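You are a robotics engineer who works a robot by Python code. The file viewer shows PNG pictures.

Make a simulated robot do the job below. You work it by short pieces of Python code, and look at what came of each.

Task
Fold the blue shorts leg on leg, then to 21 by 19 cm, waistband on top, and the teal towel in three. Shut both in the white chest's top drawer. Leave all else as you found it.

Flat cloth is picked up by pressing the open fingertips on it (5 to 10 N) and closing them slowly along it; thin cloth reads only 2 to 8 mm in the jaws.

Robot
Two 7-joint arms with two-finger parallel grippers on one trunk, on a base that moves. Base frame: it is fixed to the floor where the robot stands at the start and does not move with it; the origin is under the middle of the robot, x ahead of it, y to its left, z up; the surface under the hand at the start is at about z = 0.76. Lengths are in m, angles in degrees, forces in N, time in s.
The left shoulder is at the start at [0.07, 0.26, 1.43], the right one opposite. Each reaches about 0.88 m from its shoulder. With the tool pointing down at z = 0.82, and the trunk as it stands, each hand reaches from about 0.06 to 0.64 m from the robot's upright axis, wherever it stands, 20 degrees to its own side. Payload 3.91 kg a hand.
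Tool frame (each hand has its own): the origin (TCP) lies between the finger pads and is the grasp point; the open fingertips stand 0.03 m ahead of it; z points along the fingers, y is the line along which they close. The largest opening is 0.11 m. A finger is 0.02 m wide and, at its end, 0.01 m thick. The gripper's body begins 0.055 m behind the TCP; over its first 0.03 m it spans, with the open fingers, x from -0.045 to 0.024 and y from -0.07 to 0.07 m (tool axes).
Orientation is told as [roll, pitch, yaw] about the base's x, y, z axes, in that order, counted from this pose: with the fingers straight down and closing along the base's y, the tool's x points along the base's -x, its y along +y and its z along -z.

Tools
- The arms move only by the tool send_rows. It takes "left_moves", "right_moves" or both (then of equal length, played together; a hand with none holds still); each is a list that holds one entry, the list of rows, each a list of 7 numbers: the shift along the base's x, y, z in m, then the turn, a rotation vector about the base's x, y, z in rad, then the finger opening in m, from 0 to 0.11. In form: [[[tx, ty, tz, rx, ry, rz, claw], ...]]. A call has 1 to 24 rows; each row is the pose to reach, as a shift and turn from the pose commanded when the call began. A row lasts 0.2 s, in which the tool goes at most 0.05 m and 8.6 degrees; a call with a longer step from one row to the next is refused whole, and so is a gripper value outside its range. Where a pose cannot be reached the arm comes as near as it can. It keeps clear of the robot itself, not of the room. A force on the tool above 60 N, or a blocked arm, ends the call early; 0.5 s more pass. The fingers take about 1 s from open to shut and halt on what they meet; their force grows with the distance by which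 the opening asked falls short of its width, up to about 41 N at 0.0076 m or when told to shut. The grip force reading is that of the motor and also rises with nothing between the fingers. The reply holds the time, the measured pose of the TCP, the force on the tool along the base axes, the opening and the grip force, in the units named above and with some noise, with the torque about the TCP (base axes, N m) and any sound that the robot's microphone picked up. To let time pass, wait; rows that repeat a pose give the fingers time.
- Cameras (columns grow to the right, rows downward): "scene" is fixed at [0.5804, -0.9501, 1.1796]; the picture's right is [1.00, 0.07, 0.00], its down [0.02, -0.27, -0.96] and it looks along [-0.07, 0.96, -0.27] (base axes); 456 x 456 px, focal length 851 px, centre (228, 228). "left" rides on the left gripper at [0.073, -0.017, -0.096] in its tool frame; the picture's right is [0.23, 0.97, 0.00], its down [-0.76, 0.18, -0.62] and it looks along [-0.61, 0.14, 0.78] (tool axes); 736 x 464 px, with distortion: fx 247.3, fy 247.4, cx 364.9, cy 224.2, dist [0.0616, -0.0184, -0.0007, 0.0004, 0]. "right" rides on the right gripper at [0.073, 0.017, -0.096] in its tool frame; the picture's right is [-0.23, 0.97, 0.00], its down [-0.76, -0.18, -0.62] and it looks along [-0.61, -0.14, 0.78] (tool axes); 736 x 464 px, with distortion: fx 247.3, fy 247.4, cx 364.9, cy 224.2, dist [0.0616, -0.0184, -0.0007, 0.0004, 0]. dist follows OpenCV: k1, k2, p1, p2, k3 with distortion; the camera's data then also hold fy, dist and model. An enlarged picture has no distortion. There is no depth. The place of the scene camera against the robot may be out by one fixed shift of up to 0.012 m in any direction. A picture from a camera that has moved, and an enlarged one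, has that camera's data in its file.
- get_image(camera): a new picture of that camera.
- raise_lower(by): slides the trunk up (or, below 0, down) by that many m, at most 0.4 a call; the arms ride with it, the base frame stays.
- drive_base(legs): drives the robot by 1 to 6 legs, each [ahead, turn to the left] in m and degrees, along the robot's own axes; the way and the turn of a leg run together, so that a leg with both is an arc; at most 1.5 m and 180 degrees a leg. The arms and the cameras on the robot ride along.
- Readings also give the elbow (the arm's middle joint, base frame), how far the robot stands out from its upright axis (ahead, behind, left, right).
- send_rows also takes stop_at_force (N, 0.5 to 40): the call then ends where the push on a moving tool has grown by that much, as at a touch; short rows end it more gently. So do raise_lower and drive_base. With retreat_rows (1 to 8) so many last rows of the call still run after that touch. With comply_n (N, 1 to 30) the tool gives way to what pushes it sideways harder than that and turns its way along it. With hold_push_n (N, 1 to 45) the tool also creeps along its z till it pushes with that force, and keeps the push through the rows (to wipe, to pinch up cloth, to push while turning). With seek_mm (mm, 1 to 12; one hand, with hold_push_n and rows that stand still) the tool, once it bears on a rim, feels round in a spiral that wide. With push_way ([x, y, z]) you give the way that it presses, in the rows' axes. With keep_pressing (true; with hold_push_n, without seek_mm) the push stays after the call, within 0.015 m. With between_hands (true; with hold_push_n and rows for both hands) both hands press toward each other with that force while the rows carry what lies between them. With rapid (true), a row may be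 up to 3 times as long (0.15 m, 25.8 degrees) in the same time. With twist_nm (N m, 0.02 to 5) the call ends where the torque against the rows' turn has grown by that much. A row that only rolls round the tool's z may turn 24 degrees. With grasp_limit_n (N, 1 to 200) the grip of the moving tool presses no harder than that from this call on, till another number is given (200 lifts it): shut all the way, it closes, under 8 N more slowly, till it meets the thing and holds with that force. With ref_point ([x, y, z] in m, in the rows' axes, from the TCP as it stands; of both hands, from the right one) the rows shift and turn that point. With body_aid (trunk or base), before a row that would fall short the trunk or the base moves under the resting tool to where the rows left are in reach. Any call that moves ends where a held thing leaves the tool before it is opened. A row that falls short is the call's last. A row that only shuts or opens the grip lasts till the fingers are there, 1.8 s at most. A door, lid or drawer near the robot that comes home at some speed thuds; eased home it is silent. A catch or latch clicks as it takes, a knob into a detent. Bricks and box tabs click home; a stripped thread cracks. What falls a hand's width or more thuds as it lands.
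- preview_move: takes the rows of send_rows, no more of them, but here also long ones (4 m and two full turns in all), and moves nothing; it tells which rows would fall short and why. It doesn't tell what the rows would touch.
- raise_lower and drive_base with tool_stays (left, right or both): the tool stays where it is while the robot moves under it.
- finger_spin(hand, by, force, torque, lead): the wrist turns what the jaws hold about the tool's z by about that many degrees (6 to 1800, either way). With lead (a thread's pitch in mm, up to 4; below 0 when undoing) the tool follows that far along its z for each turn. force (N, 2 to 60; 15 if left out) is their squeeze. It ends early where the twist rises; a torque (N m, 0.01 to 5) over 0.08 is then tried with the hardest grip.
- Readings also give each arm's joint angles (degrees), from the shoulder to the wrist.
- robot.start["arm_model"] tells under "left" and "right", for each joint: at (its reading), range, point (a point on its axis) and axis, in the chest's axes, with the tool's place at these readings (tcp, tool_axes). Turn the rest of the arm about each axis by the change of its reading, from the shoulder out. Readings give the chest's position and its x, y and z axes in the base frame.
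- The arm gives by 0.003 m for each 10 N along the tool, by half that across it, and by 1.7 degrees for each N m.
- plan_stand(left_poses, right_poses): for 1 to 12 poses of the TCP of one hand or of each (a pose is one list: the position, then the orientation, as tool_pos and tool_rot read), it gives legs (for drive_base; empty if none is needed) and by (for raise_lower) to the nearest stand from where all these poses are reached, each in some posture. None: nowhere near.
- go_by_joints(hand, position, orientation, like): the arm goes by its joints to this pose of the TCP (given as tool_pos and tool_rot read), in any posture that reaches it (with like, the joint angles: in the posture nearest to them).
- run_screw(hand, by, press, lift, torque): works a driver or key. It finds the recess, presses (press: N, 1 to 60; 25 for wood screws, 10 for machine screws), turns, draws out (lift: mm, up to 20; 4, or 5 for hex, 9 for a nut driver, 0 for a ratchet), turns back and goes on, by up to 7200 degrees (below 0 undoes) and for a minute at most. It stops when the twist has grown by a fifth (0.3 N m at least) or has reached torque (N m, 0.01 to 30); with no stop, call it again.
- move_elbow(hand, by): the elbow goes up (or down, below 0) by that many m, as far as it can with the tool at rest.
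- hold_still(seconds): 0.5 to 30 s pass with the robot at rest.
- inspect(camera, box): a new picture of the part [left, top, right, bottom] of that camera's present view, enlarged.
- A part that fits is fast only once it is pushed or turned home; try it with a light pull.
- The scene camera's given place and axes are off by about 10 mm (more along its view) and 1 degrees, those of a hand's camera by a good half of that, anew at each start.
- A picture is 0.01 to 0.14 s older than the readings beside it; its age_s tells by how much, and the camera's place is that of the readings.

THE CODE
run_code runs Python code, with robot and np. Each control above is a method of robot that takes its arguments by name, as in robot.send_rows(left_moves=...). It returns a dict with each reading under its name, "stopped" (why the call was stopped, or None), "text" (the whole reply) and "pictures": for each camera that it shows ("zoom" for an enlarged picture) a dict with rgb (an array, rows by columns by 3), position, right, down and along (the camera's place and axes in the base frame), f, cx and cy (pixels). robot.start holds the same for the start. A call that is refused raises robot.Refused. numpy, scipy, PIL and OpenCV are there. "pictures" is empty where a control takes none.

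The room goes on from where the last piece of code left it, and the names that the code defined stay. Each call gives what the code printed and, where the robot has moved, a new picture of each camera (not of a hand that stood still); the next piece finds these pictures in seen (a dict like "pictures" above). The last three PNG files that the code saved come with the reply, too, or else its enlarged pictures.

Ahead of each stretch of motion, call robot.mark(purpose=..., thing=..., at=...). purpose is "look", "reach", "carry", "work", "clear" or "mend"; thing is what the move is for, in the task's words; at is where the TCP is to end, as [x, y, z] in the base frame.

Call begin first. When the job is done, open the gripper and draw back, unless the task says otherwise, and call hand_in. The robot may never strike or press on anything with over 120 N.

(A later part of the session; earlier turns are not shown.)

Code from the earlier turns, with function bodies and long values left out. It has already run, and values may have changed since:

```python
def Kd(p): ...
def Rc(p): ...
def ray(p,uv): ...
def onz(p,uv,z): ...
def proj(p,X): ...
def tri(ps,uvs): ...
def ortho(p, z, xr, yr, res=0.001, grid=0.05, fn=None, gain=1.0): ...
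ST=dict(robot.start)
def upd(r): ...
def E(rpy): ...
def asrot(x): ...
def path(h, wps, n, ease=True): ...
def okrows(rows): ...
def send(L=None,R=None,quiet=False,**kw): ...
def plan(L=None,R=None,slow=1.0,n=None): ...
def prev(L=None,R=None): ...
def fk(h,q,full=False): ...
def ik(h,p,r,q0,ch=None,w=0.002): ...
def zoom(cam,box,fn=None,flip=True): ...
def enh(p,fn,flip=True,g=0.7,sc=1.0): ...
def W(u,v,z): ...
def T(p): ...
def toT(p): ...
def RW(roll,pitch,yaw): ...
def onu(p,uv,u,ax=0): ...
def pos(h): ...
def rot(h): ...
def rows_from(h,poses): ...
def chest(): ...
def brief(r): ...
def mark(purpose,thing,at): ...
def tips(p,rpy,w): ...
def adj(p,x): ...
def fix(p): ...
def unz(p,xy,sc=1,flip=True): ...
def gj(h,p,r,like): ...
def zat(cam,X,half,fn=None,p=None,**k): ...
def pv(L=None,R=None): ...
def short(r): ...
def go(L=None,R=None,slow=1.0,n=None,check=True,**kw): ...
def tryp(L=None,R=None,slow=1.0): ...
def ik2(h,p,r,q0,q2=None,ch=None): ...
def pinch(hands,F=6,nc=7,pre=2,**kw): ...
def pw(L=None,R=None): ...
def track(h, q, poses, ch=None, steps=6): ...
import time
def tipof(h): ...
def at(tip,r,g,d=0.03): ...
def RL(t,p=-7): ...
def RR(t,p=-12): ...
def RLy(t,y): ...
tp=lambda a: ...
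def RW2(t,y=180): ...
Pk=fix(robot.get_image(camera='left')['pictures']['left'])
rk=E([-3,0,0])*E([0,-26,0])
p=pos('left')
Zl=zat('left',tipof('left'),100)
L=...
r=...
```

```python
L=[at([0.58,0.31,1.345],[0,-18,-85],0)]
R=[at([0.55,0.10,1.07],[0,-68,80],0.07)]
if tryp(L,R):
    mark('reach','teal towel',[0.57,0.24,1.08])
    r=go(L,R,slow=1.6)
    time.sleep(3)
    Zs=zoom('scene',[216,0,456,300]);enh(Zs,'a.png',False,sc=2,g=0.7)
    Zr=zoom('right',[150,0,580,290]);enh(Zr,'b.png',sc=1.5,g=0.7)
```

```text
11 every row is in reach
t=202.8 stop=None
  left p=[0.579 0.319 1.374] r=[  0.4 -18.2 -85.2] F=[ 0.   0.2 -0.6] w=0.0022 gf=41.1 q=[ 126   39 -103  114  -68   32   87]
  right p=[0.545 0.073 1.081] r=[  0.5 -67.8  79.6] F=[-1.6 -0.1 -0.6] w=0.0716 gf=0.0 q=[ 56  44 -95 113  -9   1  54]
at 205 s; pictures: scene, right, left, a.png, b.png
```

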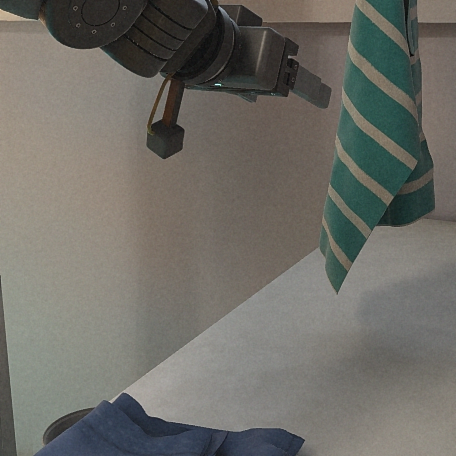

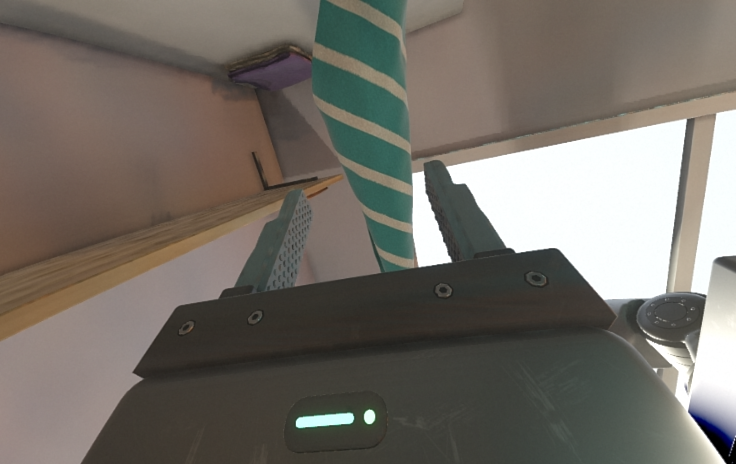

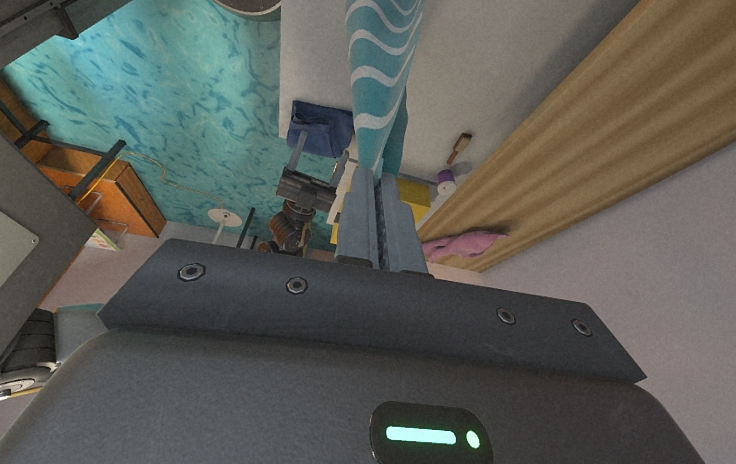

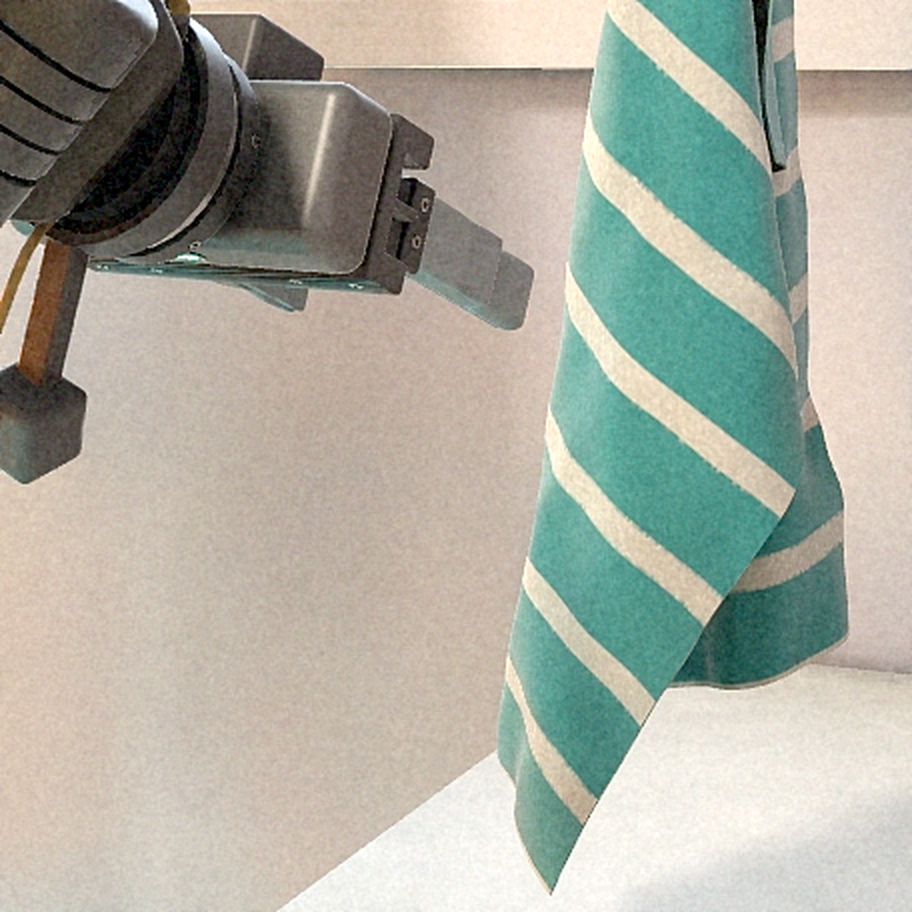

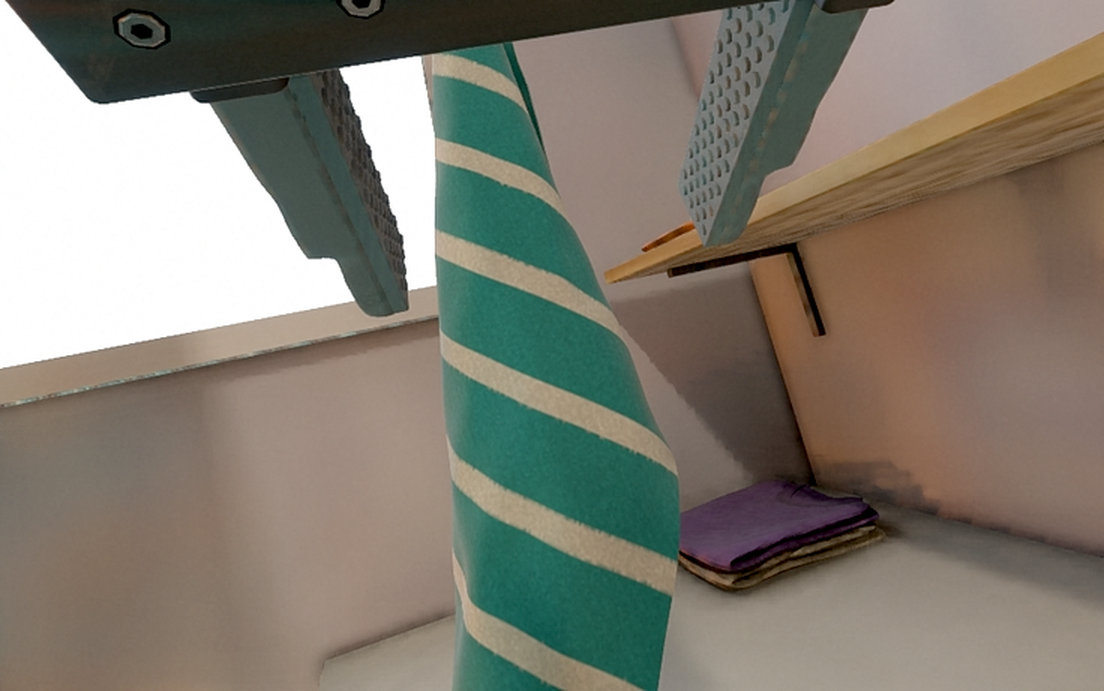

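```python
Zs=zoom('scene',[356,0,456,100]);enh(Zs,'a.png',False,sc=2,g=0.7)
Zl=zoom('left',[290,0,480,200]);enh(Zl,'b.png',sc=1.5,g=0.7)
```

```text
at 205 s; pictures: a.png, b.png
```

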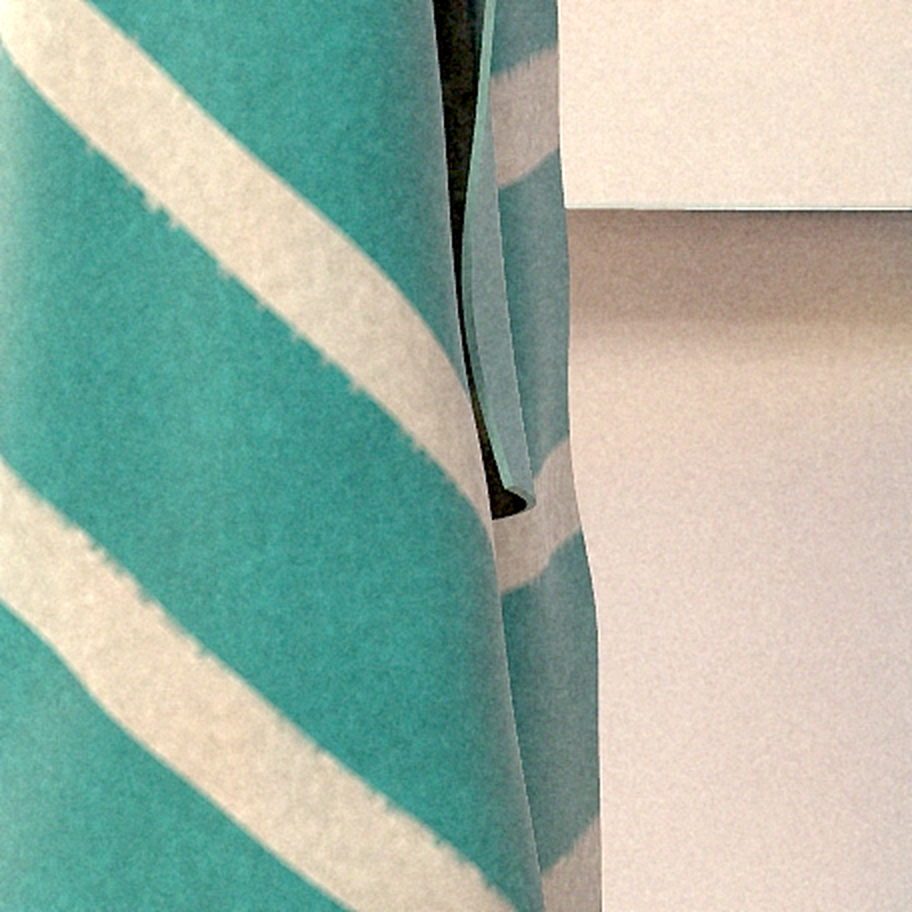

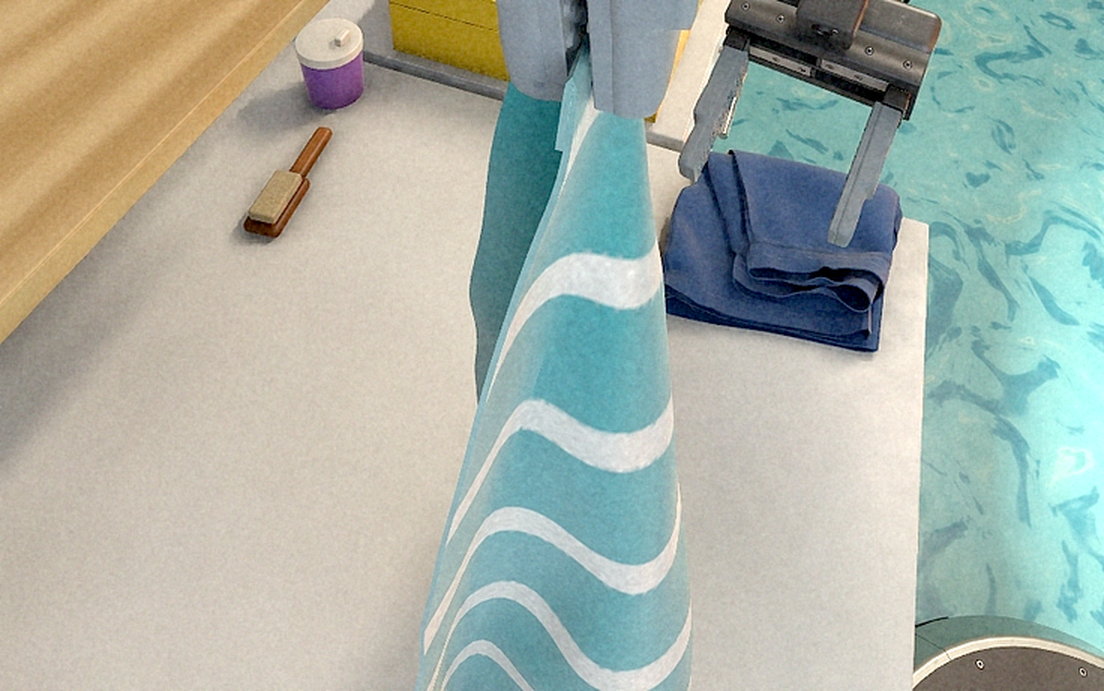

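```python
L=[at([0.58,0.31,1.34],E([10,0,0]).inv()*E([0,0,-185]),0)]
if tryp(L):
    mark('carry','teal towel',L[-1][0])
    r=go(L,None,n=20)
    time.sleep(3)
    Zs=zoom('scene',[296,0,456,160]);enh(Zs,'a.png',False,sc=2,g=0.7)
    Zr=zoom('right',[250,80,500,280]);enh(Zr,'b.png',sc=1.5,g=0.7)
```

```text
15 every row is in reach
t=209.0 stop=None
  left p=[0.58  0.315 1.369] r=[  9.6   1.  175.1] F=[ 0.2  0.2 -0.7] w=0.0021 gf=41.0 q=[ 133   31 -113  111  -66   35  -12]
  right p=[0.545 0.073 1.081] r=[  0.4 -67.7  79.7] F=[-1.4 -0.2 -0.6] w=0.0716 gf=0.0 q=[ 57  44 -95 113  -9   0  54]
at 213 s; pictures: scene, left, a.png, b.png
```

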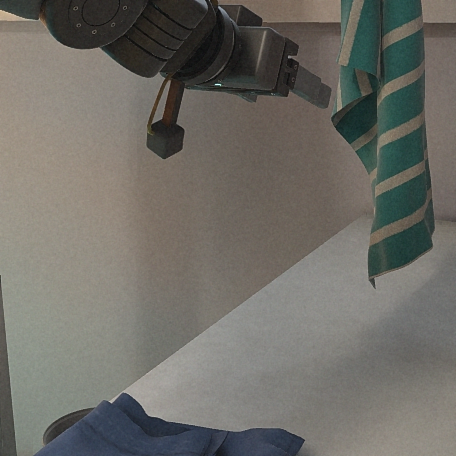

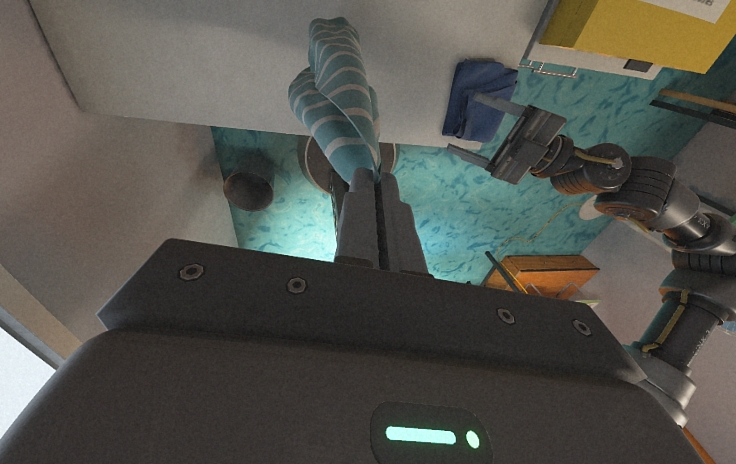

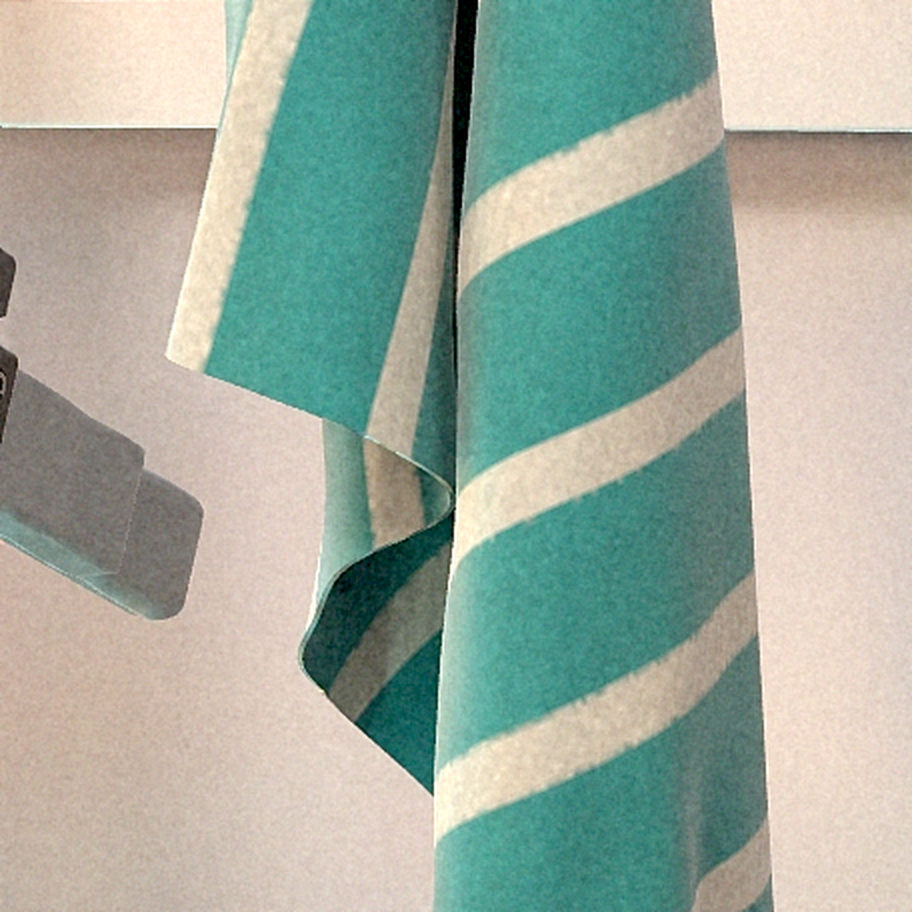

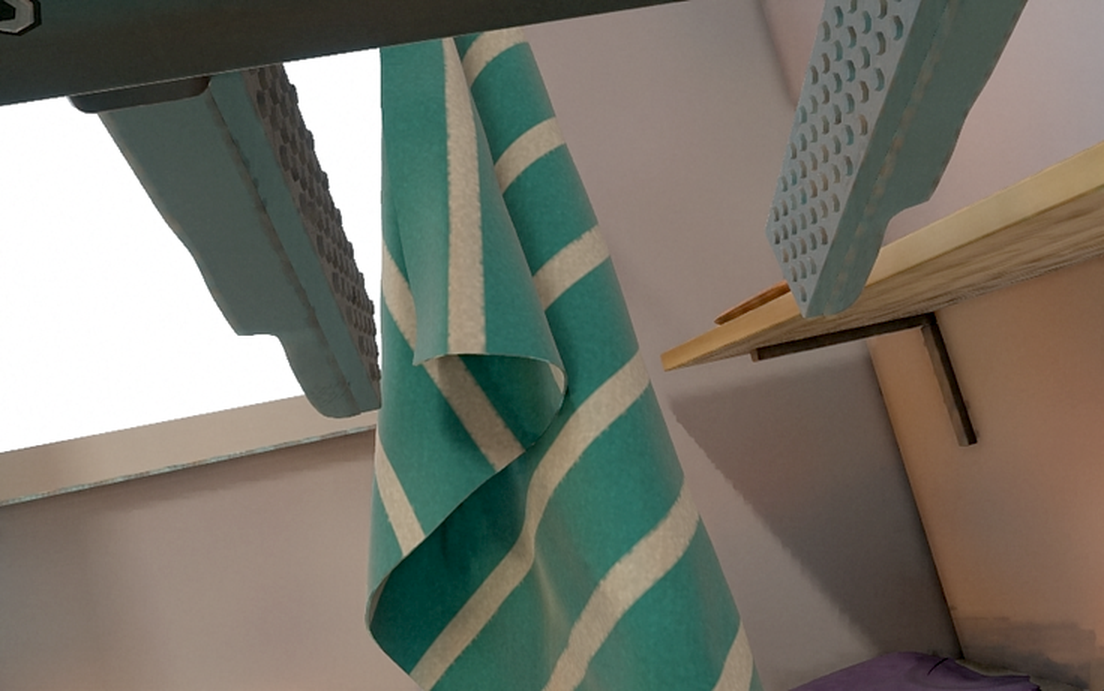

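```python
ps,pr=fix(Zs),fix(Zr)
for a,b in [((168,357),(448,355)),((205,373),(487,354)),((367,435),(549,364)),((415,462),(565,385)),((372,545),(497,472))]:
    print(tri([ps,pr],[unz(Zs,a,2,False),unz(Zr,b,1.5)]))
r_=ray(pr,unz(Zr,(413,362),1.5))[0]
Zl=zoom('left',[300,60,420,210]);enh(Zl,'a.png',sc=1.5,g=0.7)
for d in np.arange(0.30,0.38,0.01):
    X=pr['position']+d*r_;print(X,proj(ps,X)[0]*2,unz(Zl,proj(fix(Zl),X)[0])*1.5)
Zr2=zat('right',[0.56,0.27,1.085],39);enh(Zr2,'b.png',sc=1.5,g=0.7)
```

```text
(array([0.542, 0.225, 1.086]), [0.003770825866743398, 0.0037708258667434923])
(array([0.553, 0.217, 1.084]), [0.004074067621791742, 0.004074067621791526])
(array([0.577, 0.237, 1.075]), [0.00036657075877291785, 0.00036657075877271283])
(array([0.583, 0.248, 1.069]), [4.328711280408249e-05, 4.3287112804076736e-05])
(array([0.562, 0.288, 1.047]), [0.0005593615312748356, 0.0005593615312748088])
[0.536 0.258 1.087] [205.814 356.945] [516.425 384.834]
[0.537 0.268 1.088] [227.316 346.562] [545.68 389.32]
[0.538 0.278 1.089] [248.48  336.343] [575.511 393.895]
[0.539 0.288 1.091] [269.312 326.285] [605.937 398.561]
[0.54  0.297 1.092] [289.82  316.383] [636.975 403.321]
[0.541 0.307 1.093] [310.012 306.633] [668.644 408.178]
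[0.542 0.317 1.094] [329.894 297.033] [700.963 413.134]
[0.543 0.327 1.095] [349.475 287.579] [733.953 418.193]
[0.544 0.337 1.097] [368.761 278.267] [767.634 423.358]
at 216 s; pictures: a.png, b.png
```

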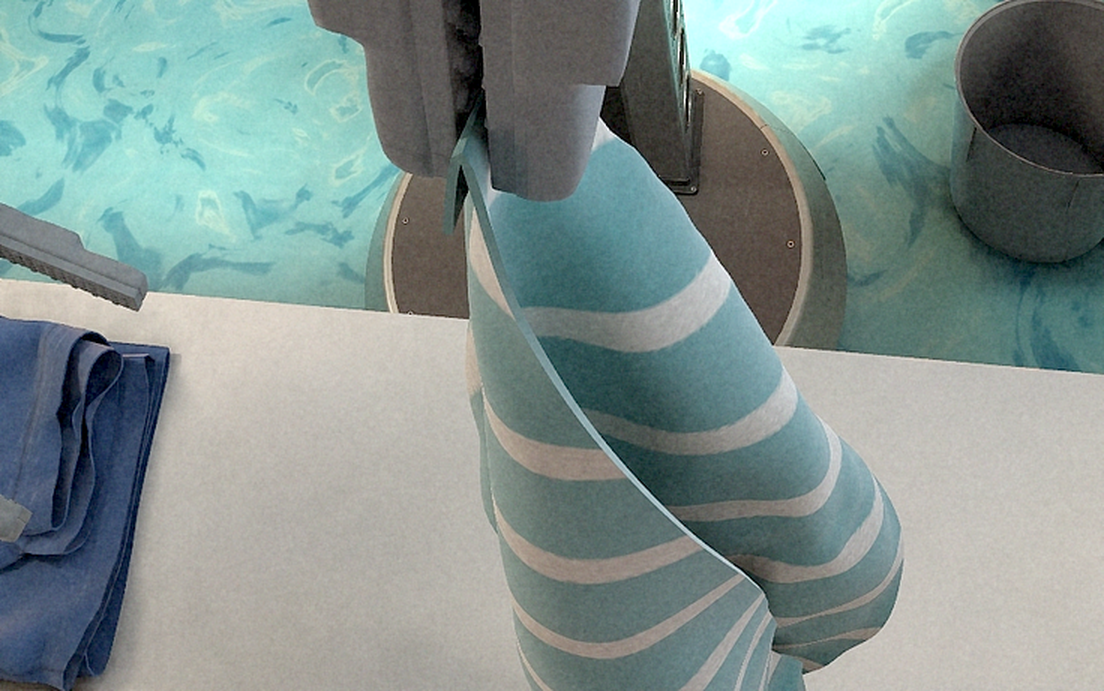

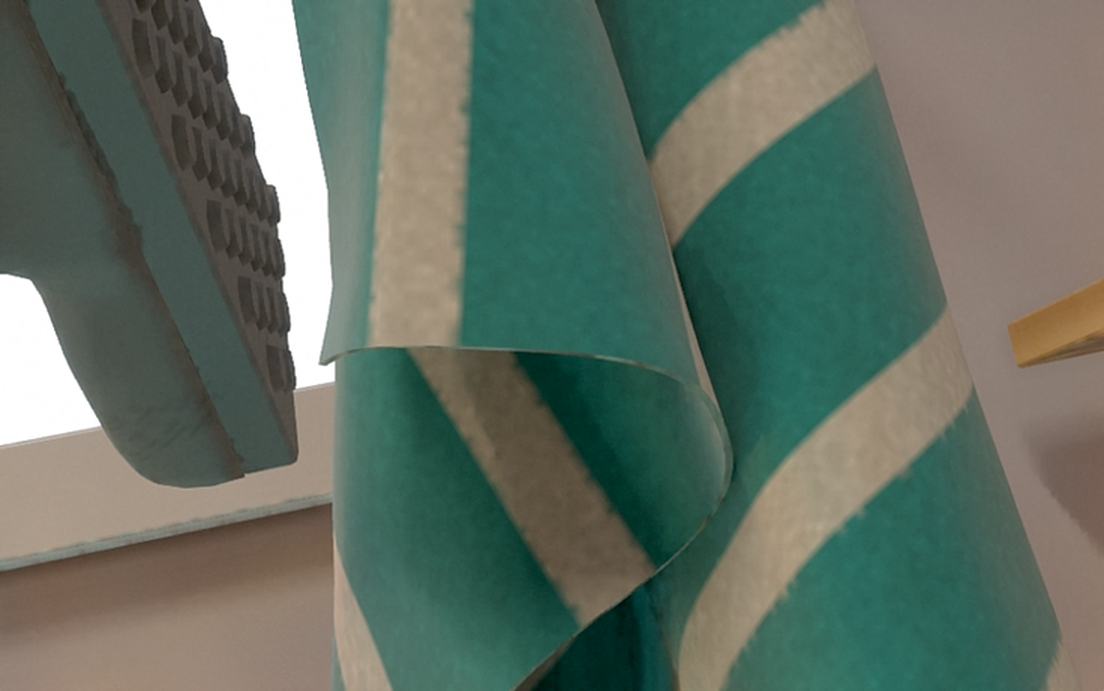

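```python
rr=E([0,-75,70])
tip=np.array([0.552,0.243,1.099]);d=rr.apply([0,0,-1])
R=[at(tip-0.06*d,rr,0.054),at(tip,rr,0.054)]
mark('reach','teal towel',R[-1][0])
r=go(None,R,slow=2.0)
Zr=zat('right',tip,90);enh(Zr,'b.png',sc=1.5,g=0.7)
Zs=zoom('scene',[296,0,456,160]);enh(Zs,'a.png',False,sc=2,g=0.7)
```

```text
t=218.0 stop=None
  left p=[0.58  0.316 1.369] r=[  9.5   1.  175.2] F=[ 0.5  0.2 -0.9] w=0.0021 gf=40.7 q=[ 133   31 -113  112  -66   35  -12]
  right p=[0.542 0.215 1.107] r=[ -1.  -75.4  70.8] F=[-1.6 -0.5  0.1] w=0.0549 gf=0.1 q=[ 48  25 -91 111   3 -21  50]
at 218 s; pictures: scene, right, b.png, a.png
```

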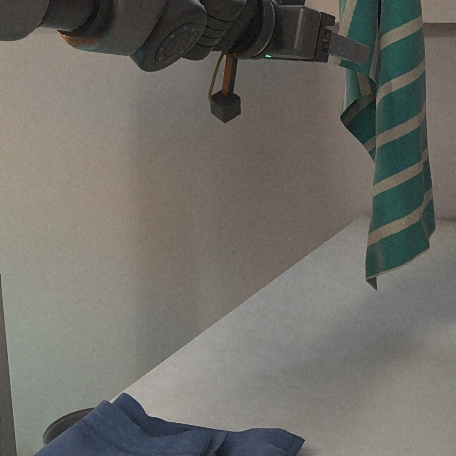

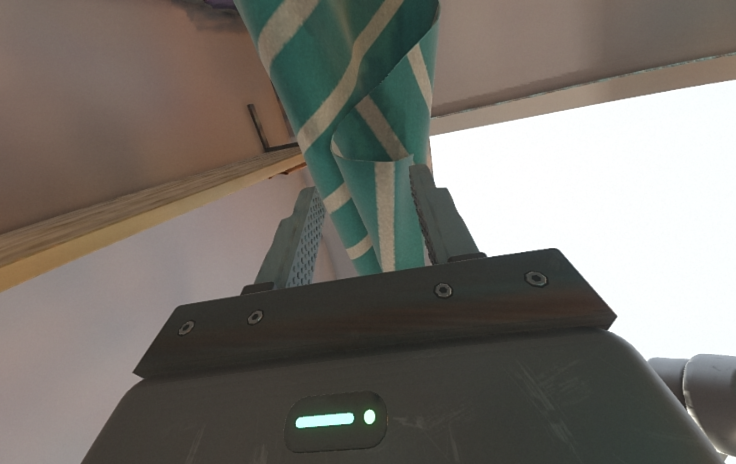

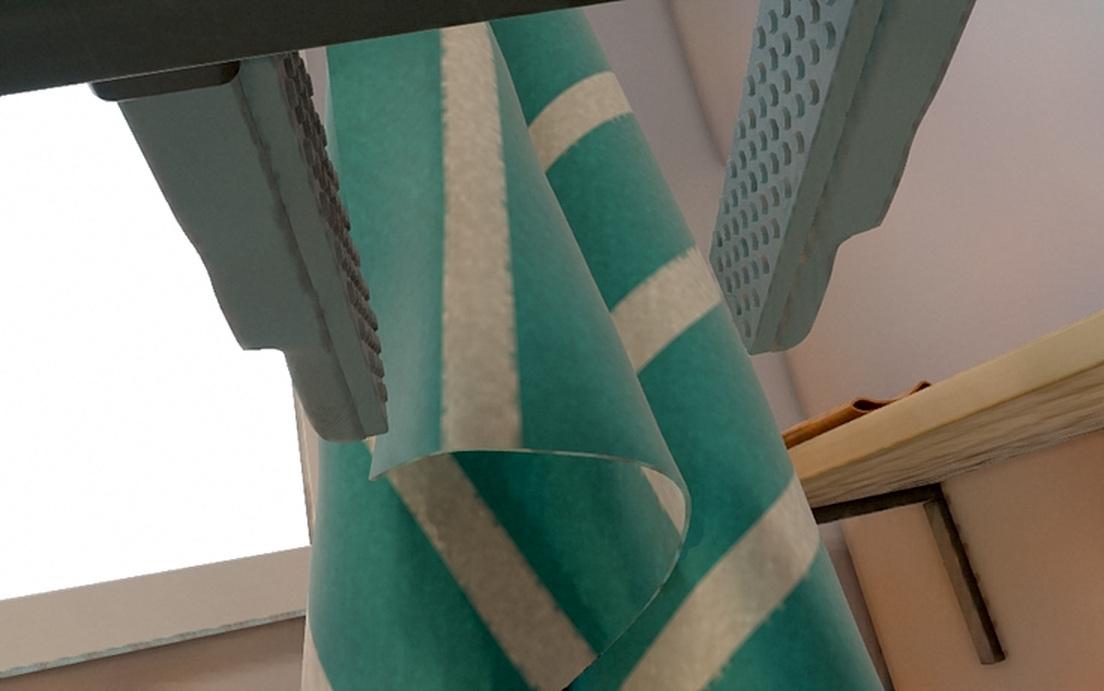

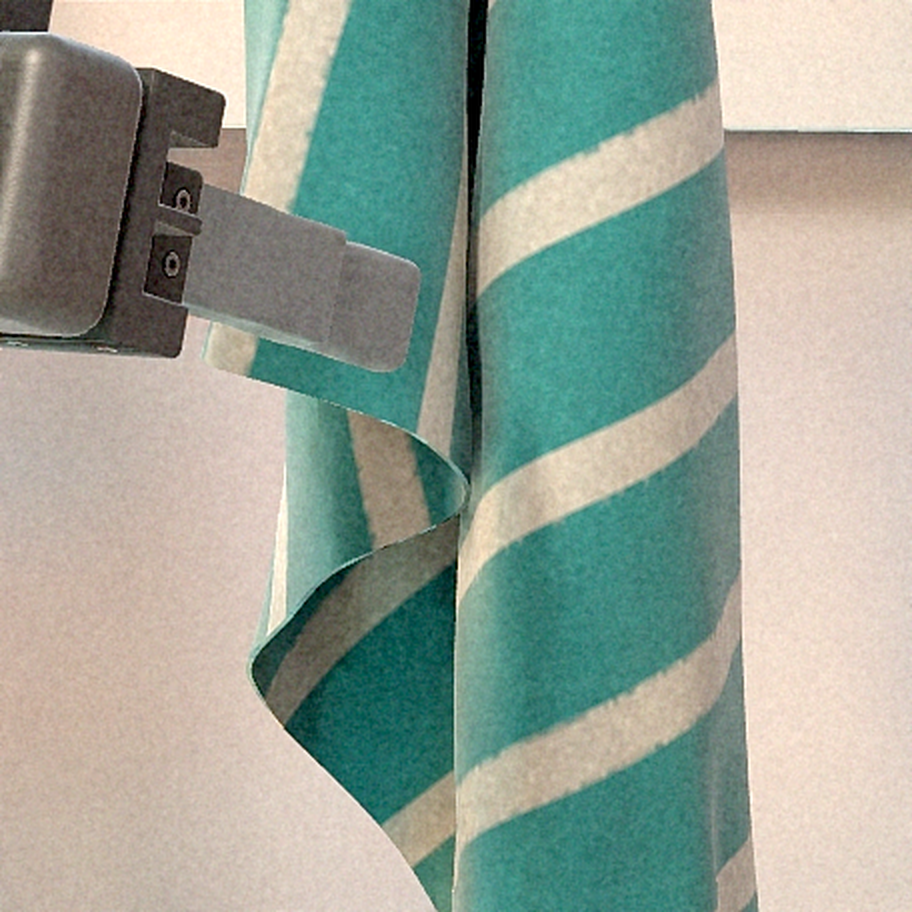

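```python
mark('work','teal towel',pos('right')+0.006*d)
p=pos('right')
r=send(None,[(p+d*s,rot('right'),x) for s,x in[(0.003,0.048),(0.006,0.036),(0.006,0.024),(0.006,0.012),(0.006,0.0),(0.006,0.0)]])
Zr=zat('right',tip,90);enh(Zr,'b.png',sc=1.5,g=0.7)
print(np.linalg.norm(tipof('left')-tipof('right')))
```

```text
t=219.7 stop=None
  left p=[0.58  0.316 1.369] r=[  9.5   1.  175.2] F=[ 0.2  0.2 -0.5] w=0.0021 gf=41.0 q=[ 133   31 -113  112  -66   35  -12]
  right p=[0.544 0.221 1.105] r=[ -0.8 -75.4  70.6] F=[-1.6 -0.5 -0.5] w=0.0 gf=31.8 q=[ 48  24 -90 110   3 -21  50]
0.25184856085366825
at 220 s; pictures: scene, right, b.png
```

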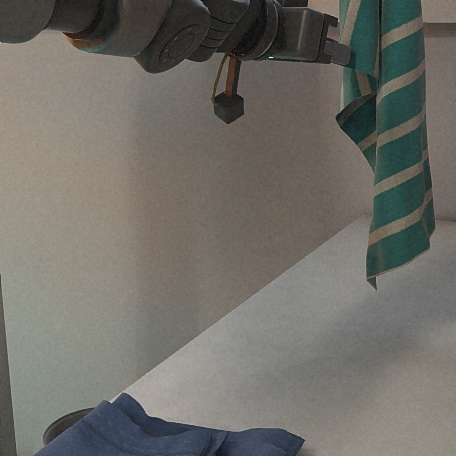

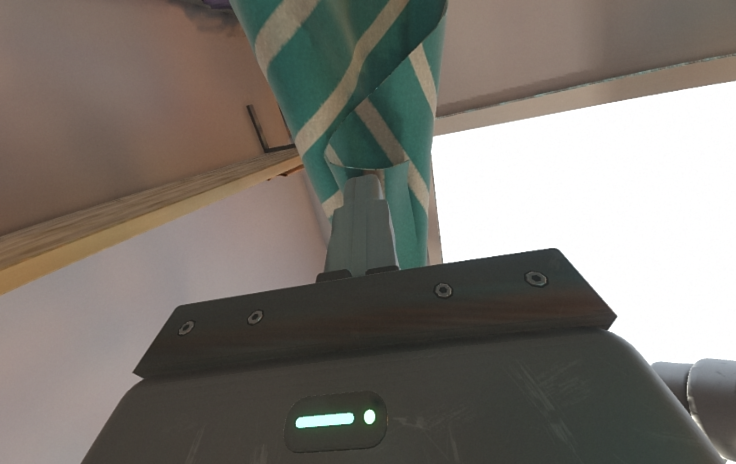

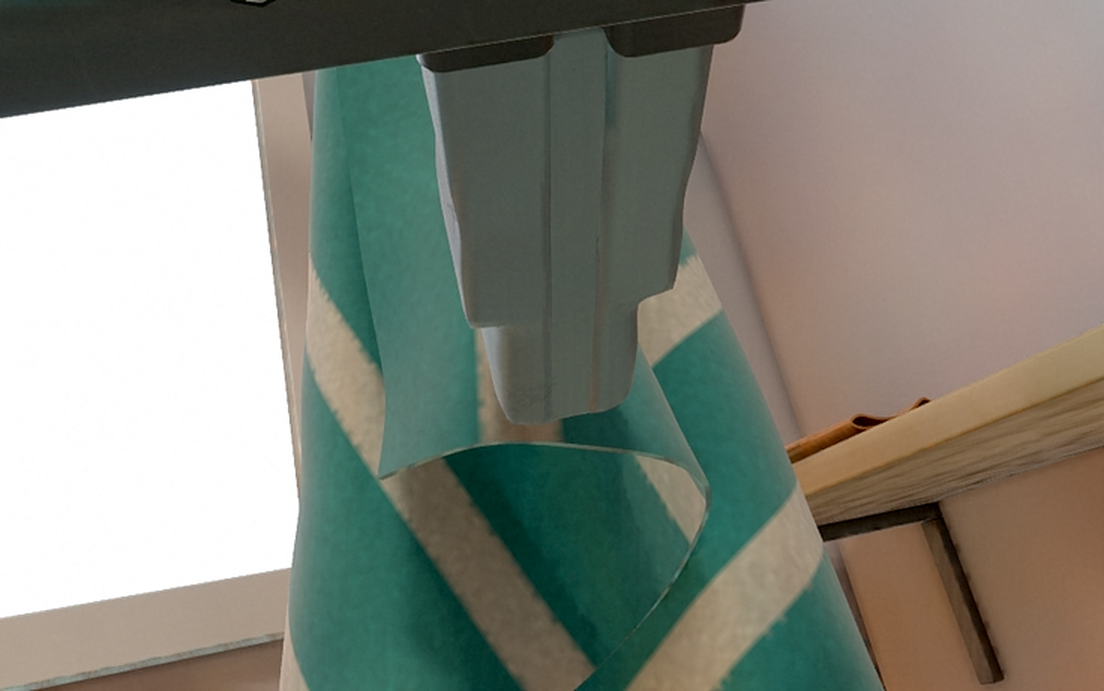

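```python
R=[at([0.525,0.20,1.10],E([0,-75,58]),0.03),at([0.50,0.21,1.10],E([0,-75,22]),0.04)]
L=[at([0.58,0.31,1.34],E([-10,0,0])*E([0,0,-175]),0),at([0.59,0.30,1.34],E([-10,0,0])*E([0,0,-118]),0)]
if tryp(L+[L[-1]],R+[at([0.62,0.24,1.10],E([0,-75,18]),0.04)]):
    mark('mend','teal towel',R[-1][0])
    r=go(L,R,n=18)
    time.sleep(3)
    Zs=zoom('scene',[296,0,456,160]);enh(Zs,'a.png',False,sc=2,g=0.7)
    Zr=zat('right',[0.61,0.24,1.09],70);enh(Zr,'b.png',sc=1.5,g=0.7)
```

```text
11 every row is in reach
t=224.9 stop=None
  left p=[0.59  0.305 1.369] r=[   5.    -8.9 -118.6] F=[ 0.2  0.1 -0.7] w=0.0022 gf=41.3 q=[ 129   30 -108  109  -70   34   53]
  right p=[0.473 0.2   1.108] r=[  0.6 -74.6  21.6] F=[-1.1 -0.7  0.6] w=0.04 gf=0.0 q=[  0  -2 -78 120  68 -30 -30]
at 226 s; pictures: scene, right, left, a.png, b.png
```

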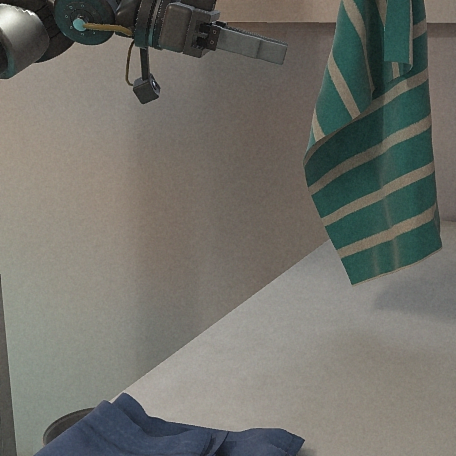

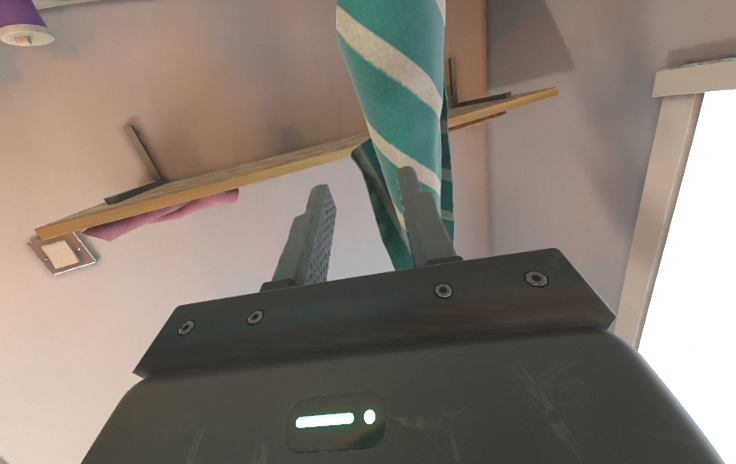

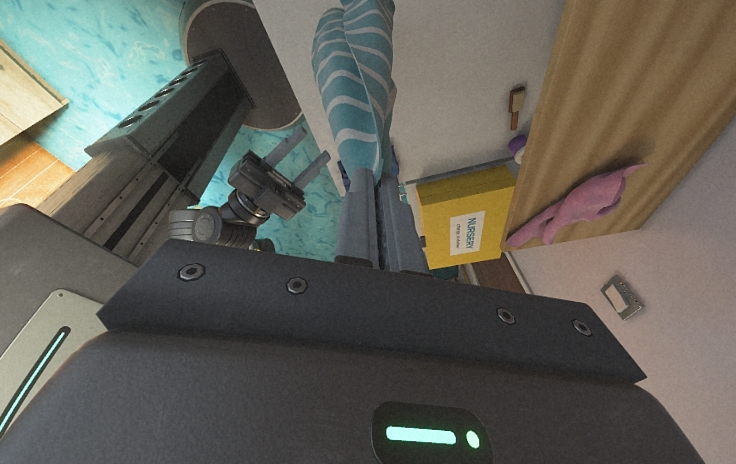

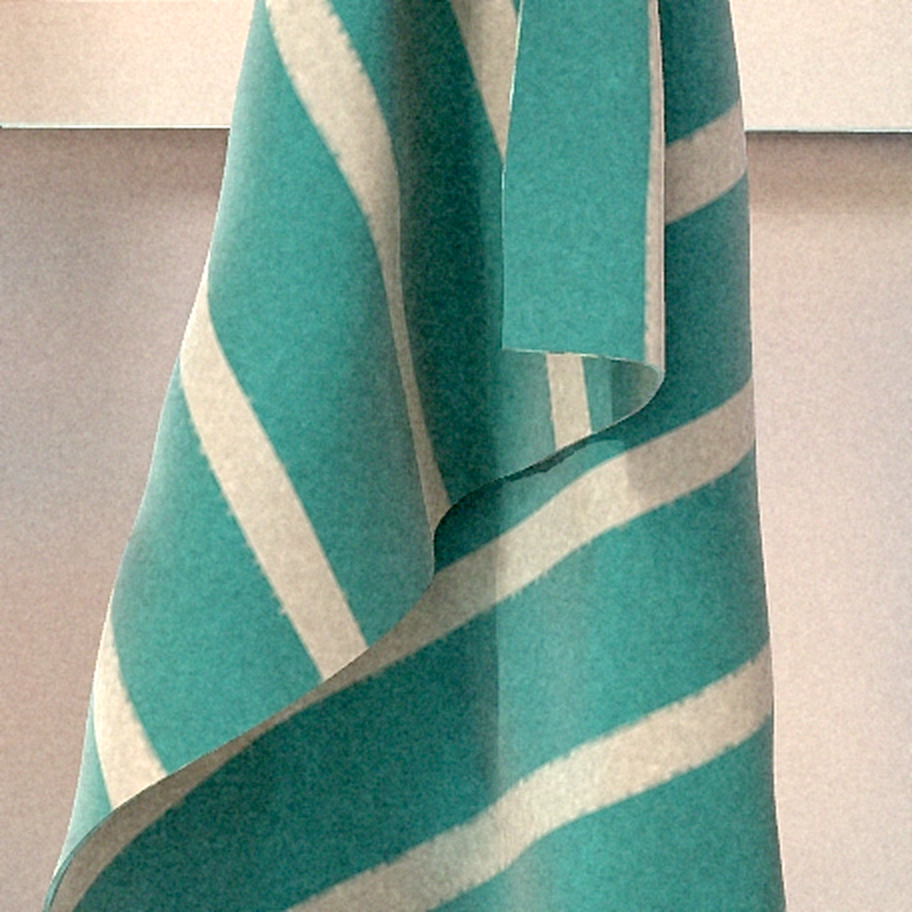

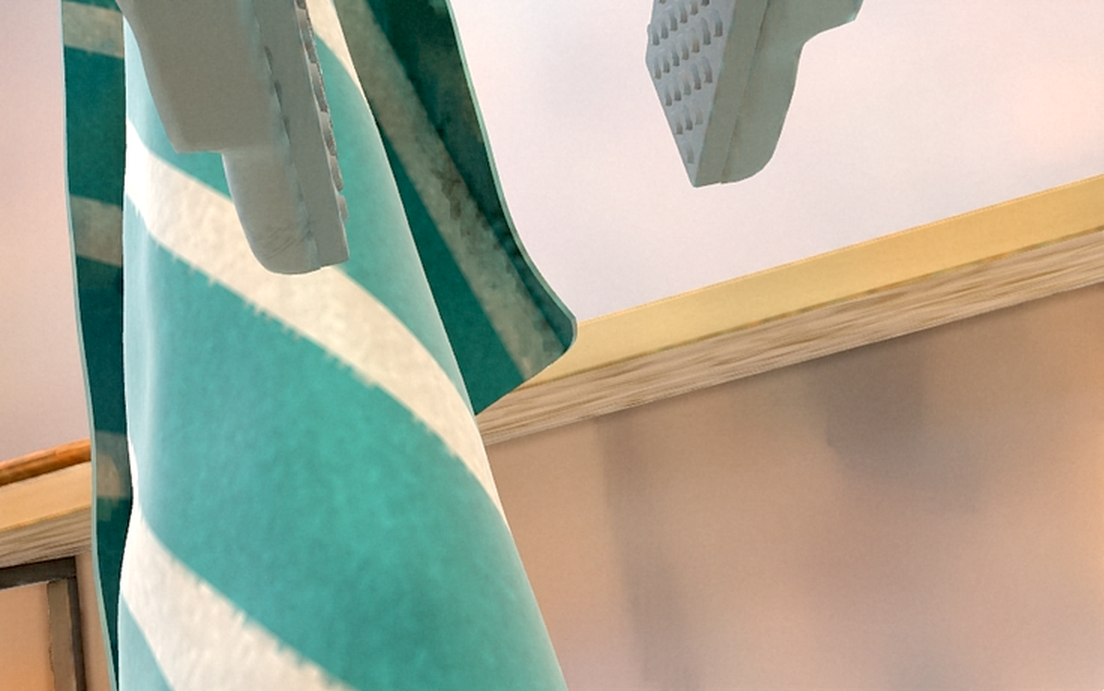

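```python
ps,pr=fix(Zs),fix(Zr)
print('K2',tri([ps,pr],[unz(Zs,(503,348),2,False),unz(Zr,(572,320),1.5)]))
print('stripe1',tri([ps,pr],[unz(Zs,(645,362),2,False),unz(Zr,(565,352),1.5)]),tri([ps,pr],[unz(Zs,(660,395),2,False),unz(Zr,(527,380),1.5)]))
print('edge up',tri([ps,pr],[unz(Zs,(503,220),2,False),unz(Zr,(500,225),1.5)]))
print('fold',tri([ps,pr],[unz(Zs,(435,510),2,False),unz(Zr,(492,480),1.5)]),tri([ps,pr],[unz(Zs,(398,250),2,False),unz(Zr,(350,70),1.5)]))
print(tipof('right'))
```

```text
K2 (array([0.604, 0.233, 1.093]), [0.0004998470225740442, 0.000499847022574279])
stripe1 (array([0.629, 0.242, 1.09 ]), [0.0003955262590208083, 0.0003955262590212884]) (array([0.629, 0.252, 1.085]), [0.0021659659758267637, 0.002165965975827237])
edge up (array([0.601, 0.242, 1.115]), [0.0004266940873789801, 0.00042669408737864477])
fold (array([0.587, 0.249, 1.064]), [0.0044746297555967795, 0.004474629755597004]) (array([0.571, 0.253, 1.125]), [0.01778244272622035, 0.017782442726220267])
[0.499 0.211 1.1  ]
at 226 s; pictures: none, as the robot has not moved
```

```python
rr=E([0,-80,35])
tip=np.array([0.624,0.244,1.105]);d=rr.apply([0,0,-1])
R=[at(tip-0.07*d,rr,0.03),at(tip-0.03*d,rr,0.03),at(tip,rr,0.03)]
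mark('mend','teal towel',R[-1][0])
r=go(None,R,n=9)
Zr=zat('right',tip,70);enh(Zr,'b.png',sc=1.5,g=0.7)
Zs=zoom('scene',[336,0,456,120]);enh(Zs,'a.png',False,sc=1.5,g=0.7)
```

```text
t=228.7 stop=None
  left p=[0.59  0.305 1.369] r=[   5.    -8.9 -118.6] F=[ 0.2  0.3 -0.8] w=0.0022 gf=41.2 q=[ 129   30 -108  108  -70   34   53]
  right p=[0.6   0.227 1.11 ] r=[ -1.2 -80.1  36. ] F=[-1.6 -0.1  0.1] w=0.029 gf=0.0 q=[ 24   8 -74 105  36 -37  12]
at 229 s; pictures: scene, right, b.png, a.png
```

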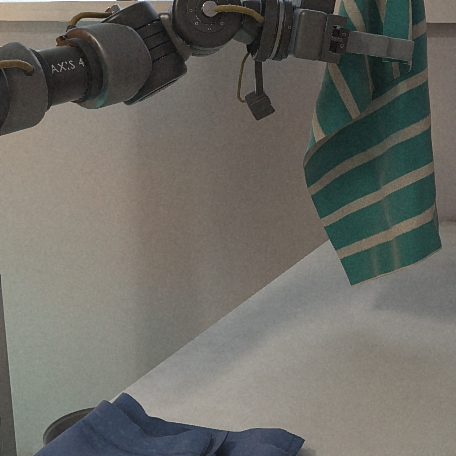

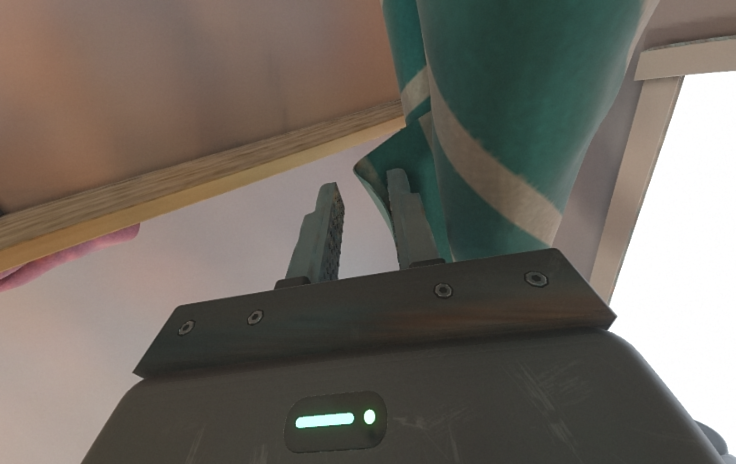

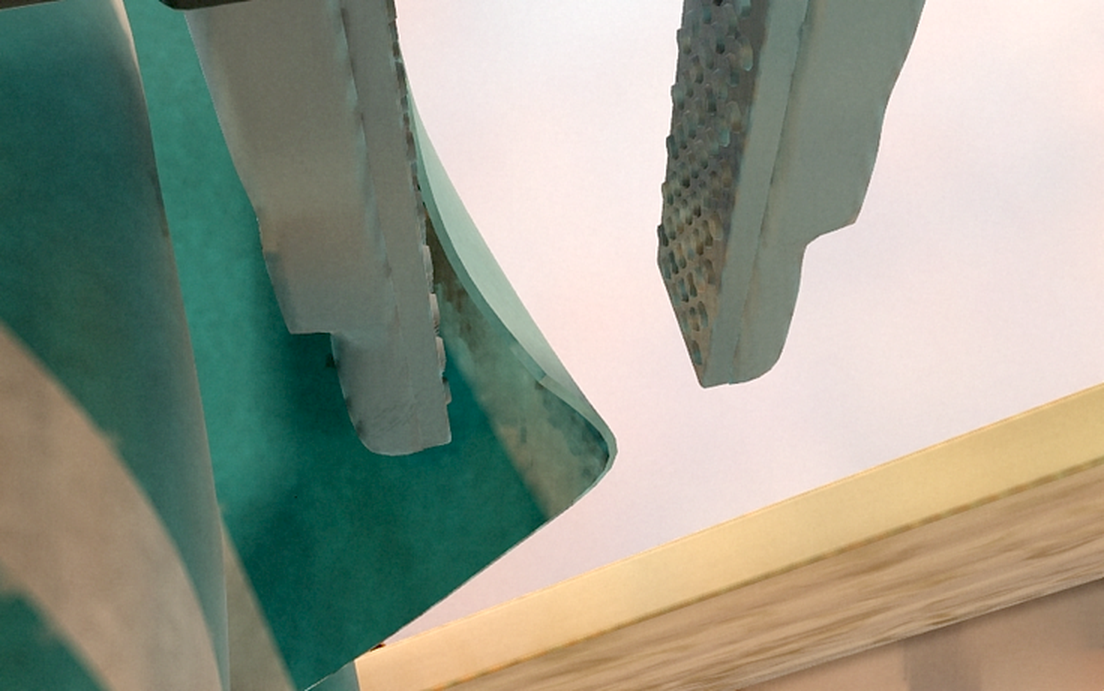

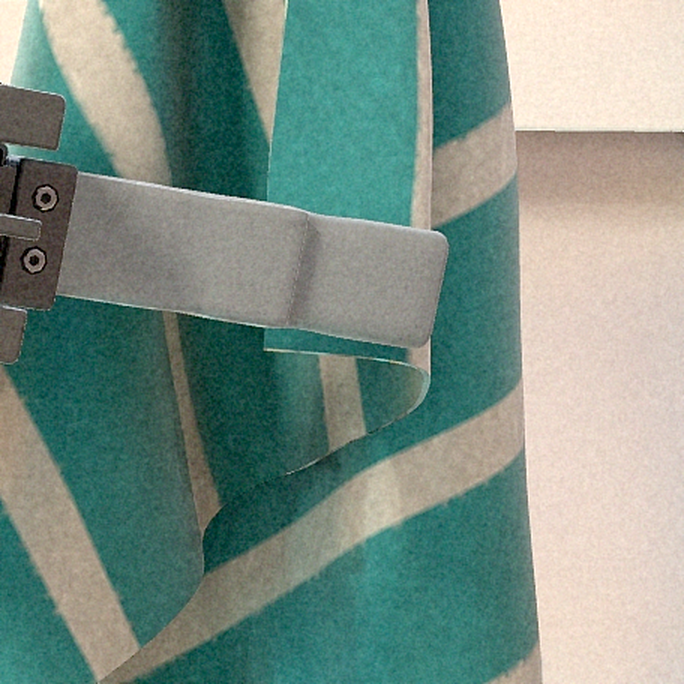

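```python
mark('work','teal towel',pos('right'))
r=send(None,[(pos('right'),rot('right'),x) for x in(0.02,0.01,0.0,0.0,0.0)])
print(np.linalg.norm(tipof('left')-tipof('right')))
L=[at([0.59,0.32,1.31],E([0,-8,-100]),0),at([0.575,0.335,1.25],RL(0,-8),0)]
R=[at([0.61,0.17,1.16],[0,-55,65],0),at([0.575,0.10,1.25],RR(0,-15),0)]
if ST['right_grip_width']>0.0004 and tryp(L,R,1.4):
    mark('work','teal towel',R[-1][0])
    r=go(L,R,slow=1.4)
```

```text
t=235.1 stop=None
  left p=[0.59  0.305 1.369] r=[   5.    -8.9 -118.6] F=[ 0.2  0.3 -0.7] w=0.0022 gf=40.6 q=[ 129   30 -108  108  -70   34   53]
  right p=[0.6   0.226 1.11 ] r=[ -1.1 -80.1  36. ] F=[-1.3 -0.6  0.5] w=0.0021 gf=8.0 q=[ 24   8 -74 105  36 -37  12]
0.2439013968340249
14 every row is in reach
t=238.5 stop=None
  left p=[0.575 0.339 1.28 ] r=[  0.   -7.9 -89.8] F=[ 0.4  0.1 -0.2] w=0.0022 gf=41.0 q=[ 123   35 -115  118  -65   22   83]
  right p=[0.576 0.092 1.279] r=[  0.  -15.2  89.8] F=[-0.4  0.1 -0.2] w=0.0021 gf=8.5 q=[106  17 -90 108 -74  15  96]
at 239 s; pictures: scene, right, left
```

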